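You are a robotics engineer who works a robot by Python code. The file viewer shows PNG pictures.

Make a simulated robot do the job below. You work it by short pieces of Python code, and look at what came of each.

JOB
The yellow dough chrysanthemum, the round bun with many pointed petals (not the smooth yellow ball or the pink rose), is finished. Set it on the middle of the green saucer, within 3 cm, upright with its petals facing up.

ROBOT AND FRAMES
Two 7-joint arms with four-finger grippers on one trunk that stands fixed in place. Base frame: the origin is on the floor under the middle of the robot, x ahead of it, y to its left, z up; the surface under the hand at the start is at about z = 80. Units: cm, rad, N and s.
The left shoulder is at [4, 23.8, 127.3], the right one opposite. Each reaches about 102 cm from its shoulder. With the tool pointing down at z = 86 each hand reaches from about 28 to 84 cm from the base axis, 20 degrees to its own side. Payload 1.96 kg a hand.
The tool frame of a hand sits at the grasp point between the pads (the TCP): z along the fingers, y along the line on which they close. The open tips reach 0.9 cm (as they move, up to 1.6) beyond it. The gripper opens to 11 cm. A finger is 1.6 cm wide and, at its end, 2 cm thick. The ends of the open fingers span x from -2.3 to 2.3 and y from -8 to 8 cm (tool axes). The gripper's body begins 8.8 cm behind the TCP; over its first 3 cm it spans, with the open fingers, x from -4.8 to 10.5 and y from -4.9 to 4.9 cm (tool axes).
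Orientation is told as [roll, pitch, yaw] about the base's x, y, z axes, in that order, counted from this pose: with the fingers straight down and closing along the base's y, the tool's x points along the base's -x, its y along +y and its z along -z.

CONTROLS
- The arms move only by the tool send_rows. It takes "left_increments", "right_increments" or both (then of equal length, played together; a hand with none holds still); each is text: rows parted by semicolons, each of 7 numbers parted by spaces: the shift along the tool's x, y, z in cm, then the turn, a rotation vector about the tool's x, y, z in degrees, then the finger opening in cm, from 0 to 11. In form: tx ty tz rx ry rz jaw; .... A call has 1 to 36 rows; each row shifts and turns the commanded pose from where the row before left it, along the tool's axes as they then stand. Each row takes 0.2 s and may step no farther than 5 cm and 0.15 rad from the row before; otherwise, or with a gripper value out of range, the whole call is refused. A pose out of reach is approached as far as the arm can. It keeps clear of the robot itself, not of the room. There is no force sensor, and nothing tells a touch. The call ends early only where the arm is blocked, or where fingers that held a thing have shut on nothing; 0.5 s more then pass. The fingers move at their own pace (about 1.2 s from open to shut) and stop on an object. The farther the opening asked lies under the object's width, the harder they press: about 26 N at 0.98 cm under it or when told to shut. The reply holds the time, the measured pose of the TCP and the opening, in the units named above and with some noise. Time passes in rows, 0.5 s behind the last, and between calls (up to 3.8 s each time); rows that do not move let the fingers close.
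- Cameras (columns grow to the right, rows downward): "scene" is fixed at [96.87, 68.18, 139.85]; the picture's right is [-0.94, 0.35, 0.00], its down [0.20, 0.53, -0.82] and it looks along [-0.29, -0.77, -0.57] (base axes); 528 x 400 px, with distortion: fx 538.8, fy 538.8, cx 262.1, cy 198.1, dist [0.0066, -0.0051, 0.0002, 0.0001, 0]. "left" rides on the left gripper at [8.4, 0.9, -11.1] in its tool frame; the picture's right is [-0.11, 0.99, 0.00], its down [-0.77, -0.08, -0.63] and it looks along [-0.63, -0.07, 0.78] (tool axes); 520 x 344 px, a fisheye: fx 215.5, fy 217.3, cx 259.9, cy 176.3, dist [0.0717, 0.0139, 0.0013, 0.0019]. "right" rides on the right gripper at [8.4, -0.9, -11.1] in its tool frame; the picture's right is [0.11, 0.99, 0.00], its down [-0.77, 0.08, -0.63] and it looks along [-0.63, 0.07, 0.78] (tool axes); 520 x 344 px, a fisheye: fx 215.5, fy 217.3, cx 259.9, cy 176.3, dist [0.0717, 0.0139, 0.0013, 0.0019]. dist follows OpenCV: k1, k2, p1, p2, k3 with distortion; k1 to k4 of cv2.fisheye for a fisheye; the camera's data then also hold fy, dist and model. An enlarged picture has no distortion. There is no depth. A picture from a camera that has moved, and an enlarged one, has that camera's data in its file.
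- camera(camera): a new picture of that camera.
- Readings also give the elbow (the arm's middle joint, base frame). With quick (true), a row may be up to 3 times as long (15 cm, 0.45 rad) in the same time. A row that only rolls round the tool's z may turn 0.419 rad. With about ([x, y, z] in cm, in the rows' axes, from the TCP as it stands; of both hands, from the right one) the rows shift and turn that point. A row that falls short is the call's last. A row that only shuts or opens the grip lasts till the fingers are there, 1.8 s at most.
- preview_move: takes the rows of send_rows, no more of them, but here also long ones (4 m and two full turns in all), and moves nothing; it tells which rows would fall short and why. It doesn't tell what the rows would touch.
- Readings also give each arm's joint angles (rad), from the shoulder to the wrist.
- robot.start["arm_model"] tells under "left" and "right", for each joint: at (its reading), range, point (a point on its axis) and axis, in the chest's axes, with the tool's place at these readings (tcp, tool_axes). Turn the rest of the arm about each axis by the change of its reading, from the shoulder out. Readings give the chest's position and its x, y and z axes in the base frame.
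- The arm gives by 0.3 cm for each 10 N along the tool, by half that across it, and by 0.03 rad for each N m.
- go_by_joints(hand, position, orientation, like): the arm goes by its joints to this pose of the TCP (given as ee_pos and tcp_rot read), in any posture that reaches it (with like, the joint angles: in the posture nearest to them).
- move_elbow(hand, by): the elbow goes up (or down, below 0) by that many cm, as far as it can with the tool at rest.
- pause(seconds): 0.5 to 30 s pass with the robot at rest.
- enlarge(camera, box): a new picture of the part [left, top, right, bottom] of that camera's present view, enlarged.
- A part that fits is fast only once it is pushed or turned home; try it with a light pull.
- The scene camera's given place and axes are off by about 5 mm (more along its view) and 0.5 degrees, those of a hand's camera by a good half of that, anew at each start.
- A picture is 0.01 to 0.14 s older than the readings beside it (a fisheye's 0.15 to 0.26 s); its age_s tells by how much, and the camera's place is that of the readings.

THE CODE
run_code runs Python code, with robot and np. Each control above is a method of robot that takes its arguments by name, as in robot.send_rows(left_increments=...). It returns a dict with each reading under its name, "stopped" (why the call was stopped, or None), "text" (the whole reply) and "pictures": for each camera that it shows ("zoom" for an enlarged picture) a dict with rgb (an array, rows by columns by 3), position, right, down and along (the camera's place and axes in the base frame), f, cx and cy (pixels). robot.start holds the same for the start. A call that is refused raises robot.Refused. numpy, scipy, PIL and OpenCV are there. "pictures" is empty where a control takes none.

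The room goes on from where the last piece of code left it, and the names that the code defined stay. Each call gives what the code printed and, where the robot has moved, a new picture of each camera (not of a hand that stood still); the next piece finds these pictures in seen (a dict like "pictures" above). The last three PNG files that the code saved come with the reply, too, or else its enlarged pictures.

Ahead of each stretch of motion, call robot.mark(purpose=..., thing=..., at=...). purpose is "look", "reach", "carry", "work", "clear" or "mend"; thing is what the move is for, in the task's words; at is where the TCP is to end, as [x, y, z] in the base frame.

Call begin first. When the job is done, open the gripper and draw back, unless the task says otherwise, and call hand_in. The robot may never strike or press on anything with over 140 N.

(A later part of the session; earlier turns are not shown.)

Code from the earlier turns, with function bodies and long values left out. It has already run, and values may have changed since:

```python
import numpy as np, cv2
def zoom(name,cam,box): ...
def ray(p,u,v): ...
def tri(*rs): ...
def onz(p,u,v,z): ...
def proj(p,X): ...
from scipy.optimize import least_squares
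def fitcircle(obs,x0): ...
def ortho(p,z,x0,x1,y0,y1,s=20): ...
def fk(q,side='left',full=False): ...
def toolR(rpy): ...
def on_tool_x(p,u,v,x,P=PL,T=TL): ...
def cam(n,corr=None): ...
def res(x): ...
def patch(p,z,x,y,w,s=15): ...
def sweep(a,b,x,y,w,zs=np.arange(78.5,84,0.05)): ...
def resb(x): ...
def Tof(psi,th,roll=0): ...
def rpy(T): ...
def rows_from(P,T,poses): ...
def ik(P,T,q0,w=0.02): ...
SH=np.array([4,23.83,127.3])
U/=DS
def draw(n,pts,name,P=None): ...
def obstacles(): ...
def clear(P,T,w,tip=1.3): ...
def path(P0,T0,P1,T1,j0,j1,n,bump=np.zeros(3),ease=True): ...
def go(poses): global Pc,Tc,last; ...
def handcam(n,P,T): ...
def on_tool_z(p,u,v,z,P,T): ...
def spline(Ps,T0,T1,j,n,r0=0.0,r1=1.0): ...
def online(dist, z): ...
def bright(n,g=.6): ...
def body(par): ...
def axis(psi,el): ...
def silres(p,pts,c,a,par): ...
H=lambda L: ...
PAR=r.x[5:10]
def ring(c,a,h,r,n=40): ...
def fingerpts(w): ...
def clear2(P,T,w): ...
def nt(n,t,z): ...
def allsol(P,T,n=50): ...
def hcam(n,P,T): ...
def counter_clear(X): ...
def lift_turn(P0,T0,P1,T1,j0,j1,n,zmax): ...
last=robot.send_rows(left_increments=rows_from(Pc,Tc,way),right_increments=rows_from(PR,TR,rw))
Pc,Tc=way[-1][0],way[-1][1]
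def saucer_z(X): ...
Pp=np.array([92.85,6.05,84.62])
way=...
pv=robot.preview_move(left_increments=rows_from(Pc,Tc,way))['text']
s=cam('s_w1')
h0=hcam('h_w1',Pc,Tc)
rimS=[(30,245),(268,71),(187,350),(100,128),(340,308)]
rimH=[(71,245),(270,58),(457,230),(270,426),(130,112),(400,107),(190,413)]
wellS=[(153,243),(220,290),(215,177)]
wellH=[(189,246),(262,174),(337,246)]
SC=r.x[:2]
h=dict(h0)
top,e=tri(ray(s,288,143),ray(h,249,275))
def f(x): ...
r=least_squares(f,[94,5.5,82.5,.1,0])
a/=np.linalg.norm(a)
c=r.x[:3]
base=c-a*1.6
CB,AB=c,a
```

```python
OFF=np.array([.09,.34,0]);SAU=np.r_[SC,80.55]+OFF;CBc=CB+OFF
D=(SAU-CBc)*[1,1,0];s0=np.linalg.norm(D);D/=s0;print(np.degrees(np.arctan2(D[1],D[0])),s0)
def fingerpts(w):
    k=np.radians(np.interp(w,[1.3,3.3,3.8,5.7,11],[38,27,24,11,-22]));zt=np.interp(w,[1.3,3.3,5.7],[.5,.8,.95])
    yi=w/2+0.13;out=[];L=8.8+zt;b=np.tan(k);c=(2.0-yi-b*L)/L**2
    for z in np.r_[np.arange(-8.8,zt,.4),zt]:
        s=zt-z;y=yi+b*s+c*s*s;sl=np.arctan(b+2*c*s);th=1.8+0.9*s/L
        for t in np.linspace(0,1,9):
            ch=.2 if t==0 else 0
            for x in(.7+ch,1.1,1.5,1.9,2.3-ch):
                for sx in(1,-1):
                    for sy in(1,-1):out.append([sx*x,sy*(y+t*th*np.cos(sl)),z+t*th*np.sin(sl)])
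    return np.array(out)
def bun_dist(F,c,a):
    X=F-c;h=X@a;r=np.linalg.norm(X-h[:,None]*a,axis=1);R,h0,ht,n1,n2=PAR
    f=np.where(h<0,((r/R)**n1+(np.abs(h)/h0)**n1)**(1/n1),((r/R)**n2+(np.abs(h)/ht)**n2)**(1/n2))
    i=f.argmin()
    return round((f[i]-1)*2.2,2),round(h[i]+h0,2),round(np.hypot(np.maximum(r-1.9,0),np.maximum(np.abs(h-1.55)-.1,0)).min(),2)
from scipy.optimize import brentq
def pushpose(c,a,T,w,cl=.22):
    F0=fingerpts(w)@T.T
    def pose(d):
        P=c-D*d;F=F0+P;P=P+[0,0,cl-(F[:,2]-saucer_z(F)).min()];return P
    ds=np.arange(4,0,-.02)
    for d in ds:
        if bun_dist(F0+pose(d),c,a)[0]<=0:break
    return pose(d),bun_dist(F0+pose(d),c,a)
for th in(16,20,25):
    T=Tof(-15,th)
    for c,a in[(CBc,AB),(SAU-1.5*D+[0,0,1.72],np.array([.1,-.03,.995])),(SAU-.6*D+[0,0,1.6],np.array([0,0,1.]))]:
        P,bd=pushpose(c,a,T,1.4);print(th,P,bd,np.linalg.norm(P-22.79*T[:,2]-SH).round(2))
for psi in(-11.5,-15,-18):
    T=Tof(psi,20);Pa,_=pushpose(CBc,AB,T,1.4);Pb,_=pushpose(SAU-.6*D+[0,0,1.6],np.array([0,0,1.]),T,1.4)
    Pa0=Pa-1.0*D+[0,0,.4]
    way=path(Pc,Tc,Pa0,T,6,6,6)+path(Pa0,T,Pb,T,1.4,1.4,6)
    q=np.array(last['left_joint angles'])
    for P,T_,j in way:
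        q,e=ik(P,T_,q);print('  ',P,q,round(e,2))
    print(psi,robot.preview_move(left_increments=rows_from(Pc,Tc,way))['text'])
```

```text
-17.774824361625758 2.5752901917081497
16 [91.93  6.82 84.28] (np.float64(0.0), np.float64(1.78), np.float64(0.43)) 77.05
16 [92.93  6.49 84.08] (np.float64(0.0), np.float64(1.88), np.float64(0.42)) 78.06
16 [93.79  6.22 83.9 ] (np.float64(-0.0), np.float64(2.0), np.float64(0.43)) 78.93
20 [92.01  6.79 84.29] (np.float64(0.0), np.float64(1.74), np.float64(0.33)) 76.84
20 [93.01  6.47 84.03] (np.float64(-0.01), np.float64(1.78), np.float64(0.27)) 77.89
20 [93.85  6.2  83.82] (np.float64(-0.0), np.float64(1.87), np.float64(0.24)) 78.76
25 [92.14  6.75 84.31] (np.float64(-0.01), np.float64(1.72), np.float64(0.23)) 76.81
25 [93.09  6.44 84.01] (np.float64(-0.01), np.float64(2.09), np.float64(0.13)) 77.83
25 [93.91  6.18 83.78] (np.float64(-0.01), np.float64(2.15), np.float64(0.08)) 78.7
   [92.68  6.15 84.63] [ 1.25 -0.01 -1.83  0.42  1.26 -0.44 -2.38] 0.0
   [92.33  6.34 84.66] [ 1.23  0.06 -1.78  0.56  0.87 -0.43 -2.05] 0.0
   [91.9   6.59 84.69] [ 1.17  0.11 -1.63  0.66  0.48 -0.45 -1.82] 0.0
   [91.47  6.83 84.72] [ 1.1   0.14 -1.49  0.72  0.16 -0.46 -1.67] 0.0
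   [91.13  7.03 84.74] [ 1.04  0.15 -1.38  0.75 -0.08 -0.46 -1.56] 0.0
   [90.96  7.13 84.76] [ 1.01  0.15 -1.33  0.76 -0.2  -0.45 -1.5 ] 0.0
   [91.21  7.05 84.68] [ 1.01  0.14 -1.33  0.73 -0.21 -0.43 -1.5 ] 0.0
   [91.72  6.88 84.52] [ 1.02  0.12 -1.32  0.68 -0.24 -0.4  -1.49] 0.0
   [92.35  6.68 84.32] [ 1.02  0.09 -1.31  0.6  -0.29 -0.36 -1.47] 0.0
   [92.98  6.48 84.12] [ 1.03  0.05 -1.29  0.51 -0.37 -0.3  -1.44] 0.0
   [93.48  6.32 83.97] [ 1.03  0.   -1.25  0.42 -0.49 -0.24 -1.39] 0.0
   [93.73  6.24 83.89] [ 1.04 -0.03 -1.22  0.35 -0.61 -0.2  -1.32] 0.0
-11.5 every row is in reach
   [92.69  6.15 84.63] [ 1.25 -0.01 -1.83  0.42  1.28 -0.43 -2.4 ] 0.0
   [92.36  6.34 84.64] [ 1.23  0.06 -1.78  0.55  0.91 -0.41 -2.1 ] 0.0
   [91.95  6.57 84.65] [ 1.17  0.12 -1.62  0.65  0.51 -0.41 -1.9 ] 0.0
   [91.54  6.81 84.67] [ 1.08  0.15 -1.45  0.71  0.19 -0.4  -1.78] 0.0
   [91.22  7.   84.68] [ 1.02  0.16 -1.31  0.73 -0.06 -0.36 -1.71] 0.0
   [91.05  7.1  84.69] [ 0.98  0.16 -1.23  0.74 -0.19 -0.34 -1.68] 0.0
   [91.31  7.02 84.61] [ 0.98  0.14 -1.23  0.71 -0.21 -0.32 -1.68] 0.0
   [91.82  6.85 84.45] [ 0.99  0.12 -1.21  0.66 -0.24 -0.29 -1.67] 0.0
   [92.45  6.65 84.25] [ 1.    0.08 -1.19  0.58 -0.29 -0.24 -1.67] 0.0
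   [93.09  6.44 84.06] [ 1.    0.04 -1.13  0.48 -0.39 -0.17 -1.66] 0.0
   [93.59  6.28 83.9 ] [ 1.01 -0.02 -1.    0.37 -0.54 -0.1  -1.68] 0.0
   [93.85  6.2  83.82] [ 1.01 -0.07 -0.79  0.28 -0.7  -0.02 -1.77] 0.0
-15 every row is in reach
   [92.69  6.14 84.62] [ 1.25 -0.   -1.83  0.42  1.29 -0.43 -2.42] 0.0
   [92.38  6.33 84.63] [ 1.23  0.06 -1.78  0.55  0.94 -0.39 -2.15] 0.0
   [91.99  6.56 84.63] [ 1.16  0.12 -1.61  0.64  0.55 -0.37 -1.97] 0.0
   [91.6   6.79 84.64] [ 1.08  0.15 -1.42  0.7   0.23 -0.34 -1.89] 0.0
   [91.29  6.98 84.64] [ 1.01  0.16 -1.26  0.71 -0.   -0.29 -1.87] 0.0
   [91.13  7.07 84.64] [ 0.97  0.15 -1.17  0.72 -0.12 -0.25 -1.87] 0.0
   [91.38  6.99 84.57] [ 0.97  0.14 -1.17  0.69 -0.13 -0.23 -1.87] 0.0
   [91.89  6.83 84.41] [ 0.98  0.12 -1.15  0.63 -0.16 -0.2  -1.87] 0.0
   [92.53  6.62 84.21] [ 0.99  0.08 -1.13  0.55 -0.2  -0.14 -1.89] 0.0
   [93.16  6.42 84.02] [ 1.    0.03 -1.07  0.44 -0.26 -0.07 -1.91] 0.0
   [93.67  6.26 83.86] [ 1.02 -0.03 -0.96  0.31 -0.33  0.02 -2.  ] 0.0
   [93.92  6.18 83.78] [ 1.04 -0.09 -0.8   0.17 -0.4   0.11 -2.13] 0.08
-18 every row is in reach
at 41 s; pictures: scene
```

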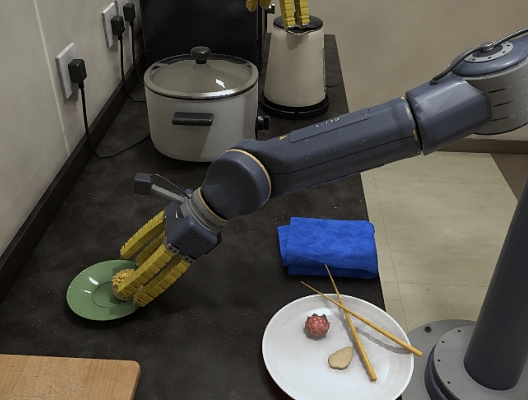

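```python
Tn=Tof(-11.5,20);Pa,_=pushpose(CBc,AB,Tn,1.4);Pb,_=pushpose(SAU-.6*D+[0,0,1.6],np.array([0,0,1.]),Tn,1.4)
Pa0=Pa-.8*D+[0,0,.55]
way=path(Pc,Tc,Pa0,Tn,6,6,6,[0,0,.35])+[(Pa0,Tn,1.4)]
for P,T,j in way[:-1]+[(Pa0,Tn,w) for w in(5,4,3,2,1.4)]:
    F=fingerpts(j)@T.T+P;print(P,j,bun_dist(F,CBc,AB),(F[:,2]-saucer_z(F)).min().round(2))
print(Pa,Pb)
robot.mark(purpose='work',thing='yellow dough chrysanthemum',at=Pb.tolist())
go(way)
```

```text
[92.7   6.14 84.76] 6.0 (np.float64(1.08), np.float64(2.11), np.float64(1.28)) 0.47
[92.39  6.33 84.98] 6.0 (np.float64(1.35), np.float64(2.27), np.float64(1.6)) 0.64
[92.    6.56 85.11] 6.0 (np.float64(1.62), np.float64(2.13), np.float64(1.91)) 0.78
[91.61  6.79 85.11] 6.0 (np.float64(1.66), np.float64(2.07), np.float64(2.0)) 0.74
[91.3   6.97 85.  ] 6.0 (np.float64(1.68), np.float64(1.93), np.float64(2.07)) 0.66
[91.15  7.07 84.91] 6.0 (np.float64(1.7), np.float64(1.83), np.float64(2.1)) 0.57
[91.15  7.07 84.91] 5 (np.float64(1.42), np.float64(1.83), np.float64(1.82)) 0.48
[91.15  7.07 84.91] 4 (np.float64(1.2), np.float64(1.82), np.float64(1.57)) 0.54
[91.15  7.07 84.91] 3 (np.float64(1.04), np.float64(1.8), np.float64(1.38)) 0.43
[91.15  7.07 84.91] 2 (np.float64(0.84), np.float64(1.77), np.float64(1.2)) 0.51
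[91.15  7.07 84.91] 1.4 (np.float64(0.67), np.float64(1.74), np.float64(1.04)) 0.57
[91.91  6.82 84.36] [93.73  6.24 83.89]
time: 43.9
left_ee_pos: [91.21, 7.09, 84.9]
left_tcp_rot: [0.001, 1.217, 2.94]
left_gripper_width: 1.59
left_joint angles: [1.077, 0.159, -1.531, 0.745, -0.187, -0.469, -1.304]
left_elbow: [42.98, 27.54, 106.5]
right_ee_pos: [57.84, -26.61, 110.73]
right_tcp_rot: [-0.001, 0.0, 0.152]
right_gripper_width: 11.03
right_joint angles: [1.637, 0.813, -1.499, 1.812, 2.34, -2.063, 1.548]
right_elbow: [36.74, -53.91, 129.91]
left joints allow a turn about the tool's z of: [2.618, -4.189]
chest position: [0.0, 0.04, 127.39]
chest axes: [[1.0, 0.0, 0.0], [0.0, 1.0, 0.0], [0.0, 0.0, 1.0]]
cmd [91.15  7.07 84.91] [0.0, 1.222, 2.941] stopped None
fk [91.15  7.03 84.9 ] rot err deg [-0.1  -0.27  0.02]
at 44 s; pictures: scene, left
```

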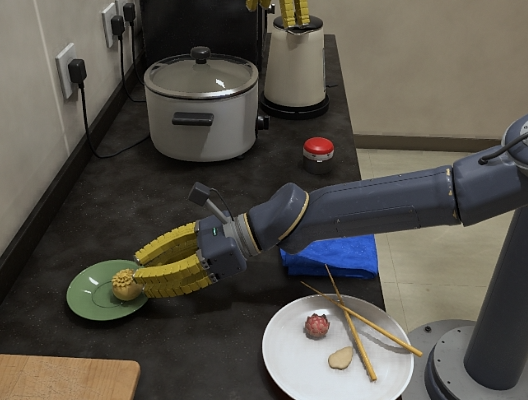

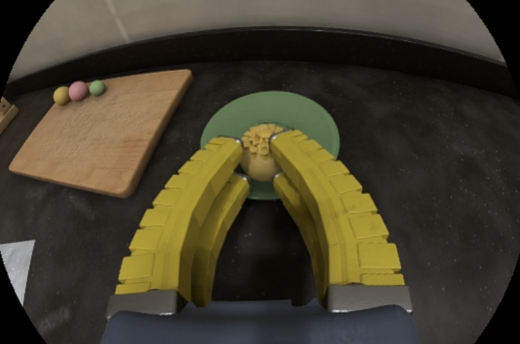

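```python
zoom('s_x1','scene',[85,245,175,315]);zoom('h_x1','left',[165,55,355,225])
```

```text
s_x1 {'position': array([ 96.87,  68.18, 139.85]), 'right': array([-0.94,  0.35,  0.  ]), 'down': array([ 0.2 ,  0.53, -0.82]), 'along': array([-0.29, -0.77, -0.57]), 'f': 3073.5, 'cx': 1017.1, 'cy': -267.5, 'age_s': 0.121, 'rgb': (399, 528, 3)}
h_x1 {'position': array([83.57,  7.78, 96.5 ]), 'right': array([-0.24, -0.97, -0.1 ]), 'down': array([-0.82,  0.25, -0.51]), 'along': array([ 0.52, -0.04, -0.86]), 'f': 512.4, 'cx': 259.6, 'cy': 363.0, 'age_s': 0.196, 'rgb': (520, 520, 3)}
at 44 s; pictures: s_x1.png, h_x1.png
```

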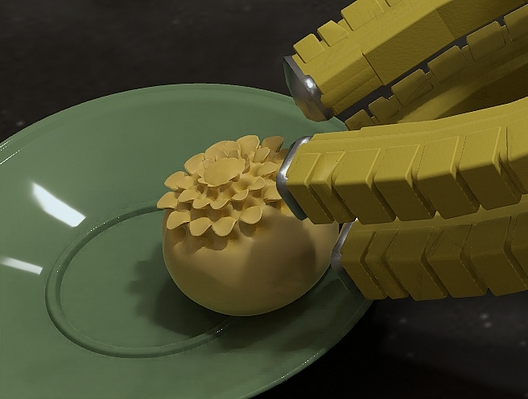

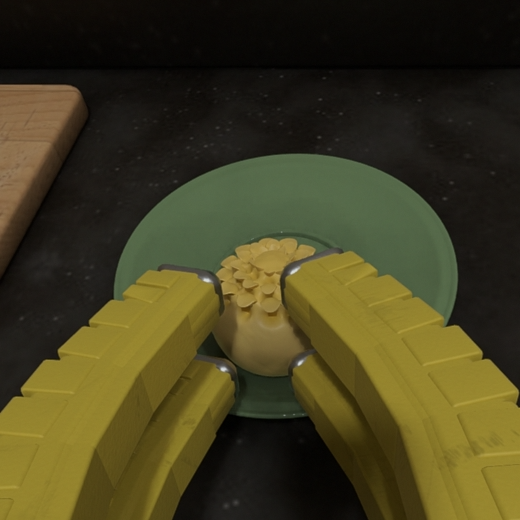

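```python
Pm=Pa+.6*(Pb-Pa)
go([(Pc+.45*(Pa-Pc),Tn,1.4),(Pa,Tn,1.4)]+path(Pa,Tn,Pm,Tn,1.4,1.4,4,ease=False))
zoom('s_x2','scene',[70,245,170,325]);zoom('h_x2','left',[175,70,355,225])
```

```text
time: 45.4
left_ee_pos: [92.88, 6.34, 84.03]
left_tcp_rot: [0.001, 1.217, 2.938]
left_gripper_width: 1.59
left_joint angles: [1.073, 0.052, -1.496, 0.508, -0.358, -0.323, -1.236]
left_elbow: [43.18, 22.47, 106.35]
right_ee_pos: [57.84, -26.62, 110.72]
right_tcp_rot: [-0.001, 0.0, 0.152]
right_gripper_width: 11.03
right_joint angles: [1.637, 0.813, -1.499, 1.812, 2.34, -2.063, 1.55]
right_elbow: [36.74, -53.91, 129.91]
left joints allow a turn about the tool's z of: [2.618, -5.585]
chest position: [0.0, 0.03, 127.39]
chest axes: [[1.0, 0.0, 0.0], [0.0, 1.0, 0.0001], [0.0, -0.0001, 1.0]]
cmd [93.    6.47 84.08] [0.0, 1.222, 2.941] stopped None
fk [92.91  6.41 83.94] rot err deg [-0.21 -0.27  0.06]
s_x2 {'position': array([ 96.87,  68.18, 139.85]), 'right': array([-0.94,  0.35,  0.  ]), 'down': array([ 0.2 ,  0.53, -0.82]), 'along': array([-0.29, -0.77, -0.57]), 'f': 2690.9, 'cx': 973.0, 'cy': -234.2, 'age_s': 0.113, 'rgb': (399, 528, 3)}
h_x2 {'position': array([85.41,  7.07, 95.58]), 'right': array([-0.24, -0.97, -0.1 ]), 'down': array([-0.82,  0.25, -0.51]), 'along': array([ 0.52, -0.04, -0.86]), 'f': 555.4, 'cx': 243.7, 'cy': 346.4, 'age_s': 0.188, 'rgb': (520, 520, 3)}
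at 45 s; pictures: scene, left, s_x2.png, h_x2.png
```

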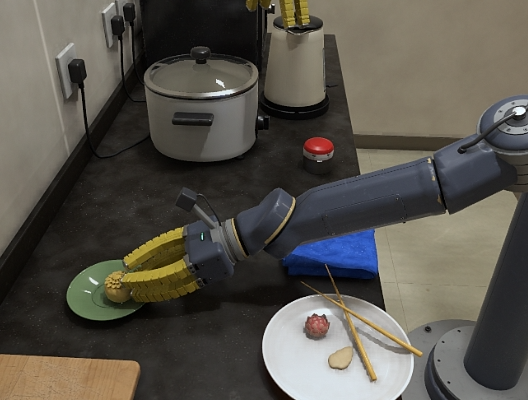

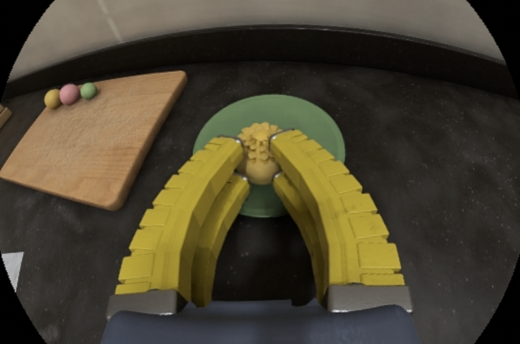

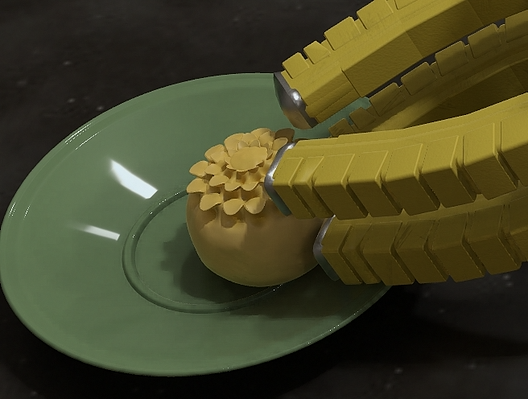

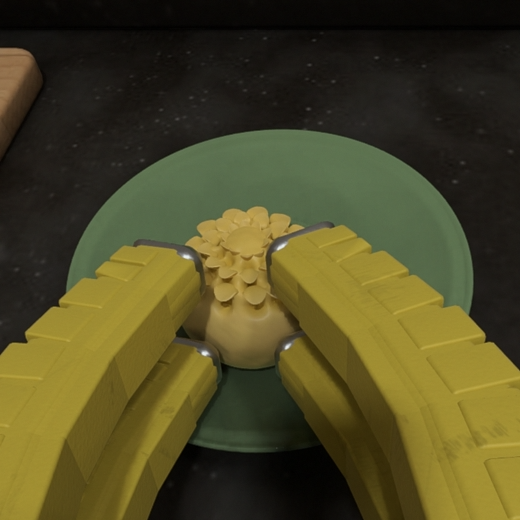

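```python
Pe=Pb+.25*D;Pe[2]=83.92
way=path(Pc,Tn,Pe,Tn,1.4,1.4,4,ease=False)
pv=robot.preview_move(left_increments=rows_from(Pc,Tc,way))['text'];print(pv,np.linalg.norm(Pe-22.79*Tn[:,2]-SH))
if 'every row' in pv:
    robot.mark(purpose='work',thing='yellow dough chrysanthemum',at=Pe.tolist())
    go(way)
    zoom('s_x3','scene',[60,245,175,330]);zoom('h_x3','left',[175,70,355,225])
```

```text
every row is in reach 78.77180773974156
time: 46.7
left_ee_pos: [94.03, 6.16, 83.84]
left_tcp_rot: [0.003, 1.217, 2.942]
left_gripper_width: 1.59
left_joint angles: [1.075, -0.047, -1.414, 0.288, -0.679, -0.19, -1.056]
left_elbow: [42.83, 18.43, 106.82]
right_ee_pos: [57.85, -26.58, 110.74]
right_tcp_rot: [-0.001, 0.0, 0.152]
right_gripper_width: 11.03
right_joint angles: [1.637, 0.813, -1.499, 1.812, 2.34, -2.063, 1.548]
right_elbow: [36.74, -53.91, 129.91]
left joints allow a turn about the tool's z of: [2.967, -6.283]
chest position: [0.0, 0.06, 127.39]
chest axes: [[1.0, 0.0001, 0.0], [-0.0001, 1.0, -0.0002], [0.0, 0.0002, 1.0]]
cmd [93.97  6.16 83.92] [0.0, 1.222, 2.941] stopped None
fk [93.92  6.09 83.86] rot err deg [-0.11 -0.27 -0.02]
s_x3 {'position': array([ 96.87,  68.18, 139.85]), 'right': array([-0.94,  0.35,  0.  ]), 'down': array([ 0.2 ,  0.53, -0.82]), 'along': array([-0.29, -0.77, -0.57]), 'f': 2476.2, 'cx': 928.2, 'cy': -211.1, 'age_s': 0.131, 'rgb': (399, 528, 3)}
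h_x3 {'position': array([86.28,  6.82, 95.48]), 'right': array([-0.24, -0.97, -0.1 ]), 'down': array([-0.82,  0.25, -0.51]), 'along': array([ 0.52, -0.04, -0.86]), 'f': 555.4, 'cx': 243.7, 'cy': 346.4, 'age_s': 0.206, 'rgb': (520, 520, 3)}
at 47 s; pictures: scene, left, s_x3.png, h_x3.png
```

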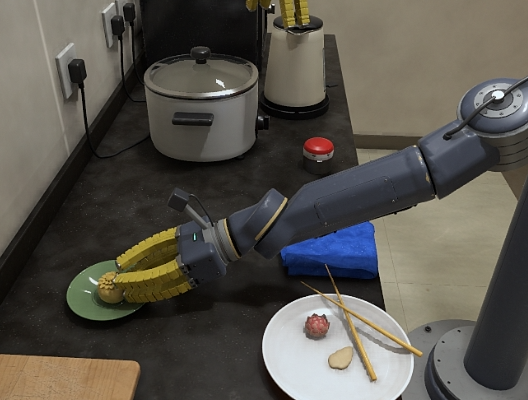

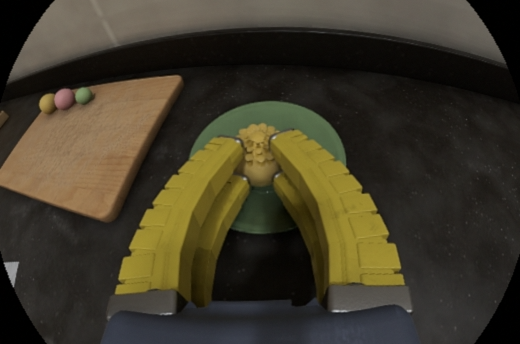

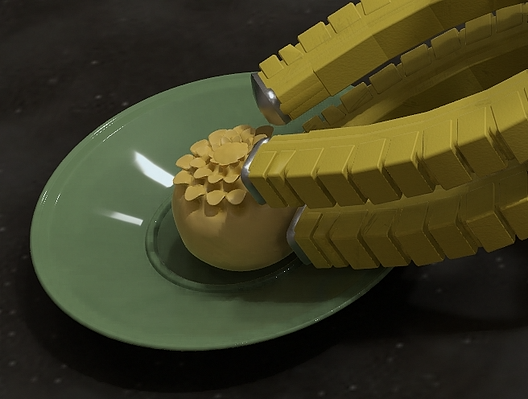

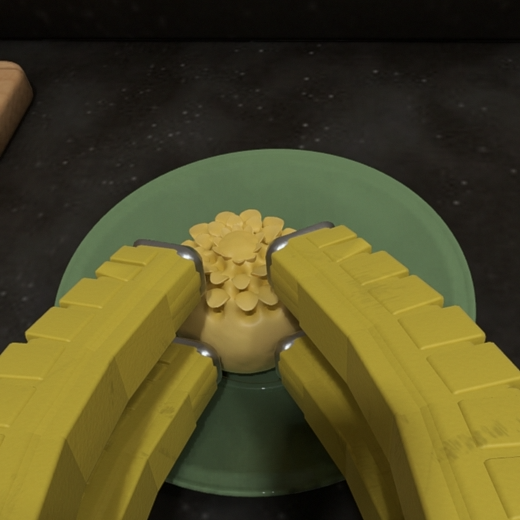

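```python
P0=Pc.copy()
way=[(P0-U*b+[0,0,u],Tof(-11.5,th),j) for b,u,th,j in[(.3,.12,20,1.4),(1.1,.55,20,1.4),(2.6,1.6,21,1.4),(4.8,3.4,23,3),(7.4,5.7,25,5.5),(9.8,8,27,8),(11.6,9.8,29,10),(12.5,10.8,30,11),(12.5,10.8,30,11)]]
pv=robot.preview_move(left_increments=rows_from(Pc,Tc,way))['text'];print(pv)
if 'every row' in pv:
    robot.mark(purpose='clear',thing='yellow dough chrysanthemum',at=way[-1][0].tolist())
    go(way)
```

```text
every row is in reach
time: 48.6
left_ee_pos: [81.68, 8.61, 94.5]
left_tcp_rot: [-0.004, 1.05, 2.938]
left_gripper_width: 10.99
left_joint angles: [1.215, 0.449, -1.564, 1.468, 0.499, -1.004, -1.534]
left_elbow: [42.83, 39.93, 112.69]
right_ee_pos: [57.84, -26.61, 110.73]
right_tcp_rot: [-0.001, 0.0, 0.152]
right_gripper_width: 11.03
right_joint angles: [1.637, 0.813, -1.499, 1.812, 2.34, -2.063, 1.548]
right_elbow: [36.74, -53.91, 129.91]
left joints allow a turn about the tool's z of: [2.443, -4.014]
chest position: [0.0, 0.04, 127.39]
chest axes: [[1.0, 0.0, 0.0], [0.0, 1.0, 0.0], [0.0, 0.0, 1.0]]
cmd [81.72  8.66 94.72] [0.0, 1.047, 2.941] stopped None
fk [81.71  8.67 94.56] rot err deg [0.09 0.16 0.08]
at 49 s; pictures: scene, left
```

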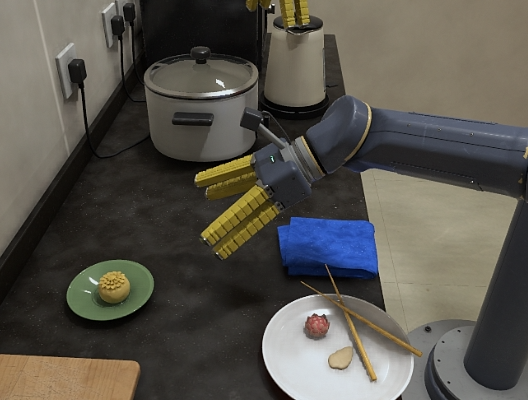

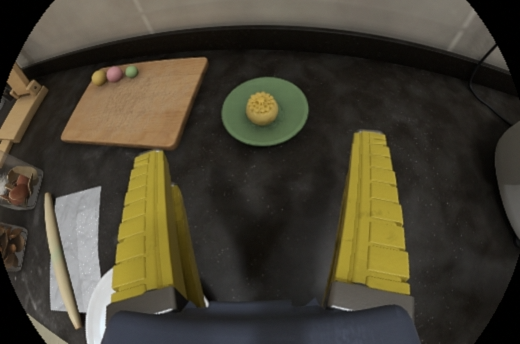

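```python
zoom('s_y','scene',[55,245,170,335]);u,v=proj(seen['left'],SAU+[0,0,1]);zoom('h_y','left',[int(u-55),max(0,int(v-45)),int(u+55),int(v+45)]);zoom('s_y2','scene',[250,200,450,400])
```

```text
s_y {'position': array([ 96.87,  68.18, 139.85]), 'right': array([-0.94,  0.35,  0.  ]), 'down': array([ 0.2 ,  0.53, -0.82]), 'along': array([-0.29, -0.77, -0.57]), 'f': 2390.8, 'cx': 927.1, 'cy': -208.1, 'age_s': 0.116, 'rgb': (399, 528, 3)}
h_y {'position': array([ 76.08,   8.72, 107.29]), 'right': array([-0.25, -0.96, -0.09]), 'down': array([-0.9 ,  0.27, -0.35]), 'along': array([ 0.37, -0.  , -0.93]), 'f': 927.7, 'cx': 244.5, 'cy': 580.1, 'age_s': 0.191, 'rgb': (520, 520, 3)}
s_y2 {'position': array([ 96.87,  68.18, 139.85]), 'right': array([-0.94,  0.35,  0.  ]), 'down': array([ 0.2 ,  0.53, -0.82]), 'along': array([-0.29, -0.77, -0.57]), 'f': 1076.4, 'cx': 88.4, 'cy': -3.9, 'age_s': 0.116, 'rgb': (399, 528, 3)}
at 49 s; pictures: s_y.png, h_y.png, s_y2.png
```

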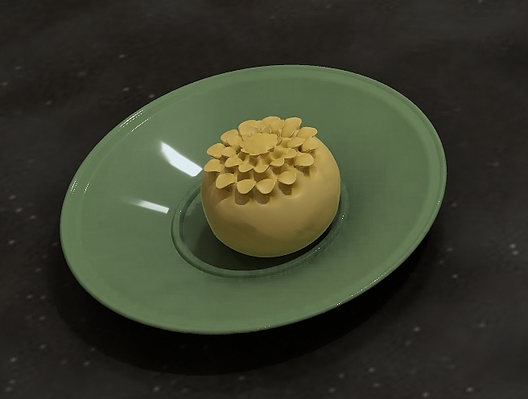

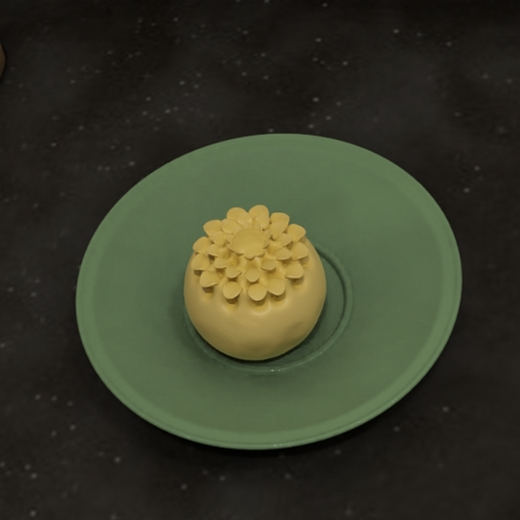

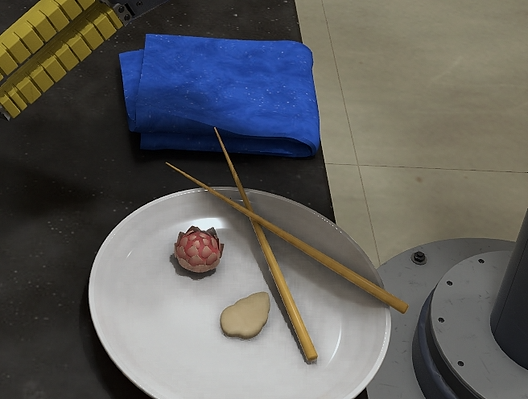

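```python
s=cam('s_y');h0=hcam('h_y',Pc,Tc)
rimS=[(61,232),(290,65),(446,172),(213,333),(127,120),(375,280)];rimH=[(76,295),(280,133),(462,275),(255,449),(150,175),(400,398)]
def f(x):
    h=dict(h0);h['position']=h0['position']+x[3:6];r=[]
    for p,pts in((s,rimS),(h,rimH)):r+=[np.linalg.norm(onz(p,u,v,81.8)[:2]-x[:2])-x[2] for u,v in pts]
    return r+list(x[3:6]*.05)
r=least_squares(f,[96.6,5,6.4,0,0,0]);print(r.x,np.abs(r.fun).max());SC=r.x[:2]
h=dict(h0);h['position']=h0['position']+r.x[3:6]
top,e=tri(ray(s,260,143),ray(h,249,242));print('top',top,e)
def f(x):
    a=np.array([x[3],x[4],1]);a/=np.linalg.norm(a);c=x[:3]
    return silres(h,[(184,292),(326,287),(252,360),(205,338),(300,342)],c,a,PAR)+silres(s,[(202,192),(340,190),(265,257),(222,240),(318,237)],c,a,PAR)+list(c+a*2.0-top)
r=least_squares(f,[96,5.5,82.2,0,0]);a=np.r_[r.x[3:],1];a/=np.linalg.norm(a);c=r.x[:3]
print(c,'tilt',np.degrees(np.arccos(a[2])),'offset',np.linalg.norm(c[:2]-SC),r.fun.round(2))
```

```text
[96.6   4.92  6.42  0.18 -0.48 -0.25] 0.059749186888504724
top [96.18  5.37 84.26] [np.float64(0.012129749385483526), np.float64(0.01212974938550591)]
[96.12  5.38 82.26] tilt 1.889915104817574 offset 0.663731985738172 [ 0.04  0.04 -0.   -0.04 -0.04 -0.04 -0.03  0.05 -0.04  0.03  0.    0.02
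 -0.  ]
at 49 s; pictures: none, as the robot has not moved
```

Request:
hand_in()

```text
Handed in.
```

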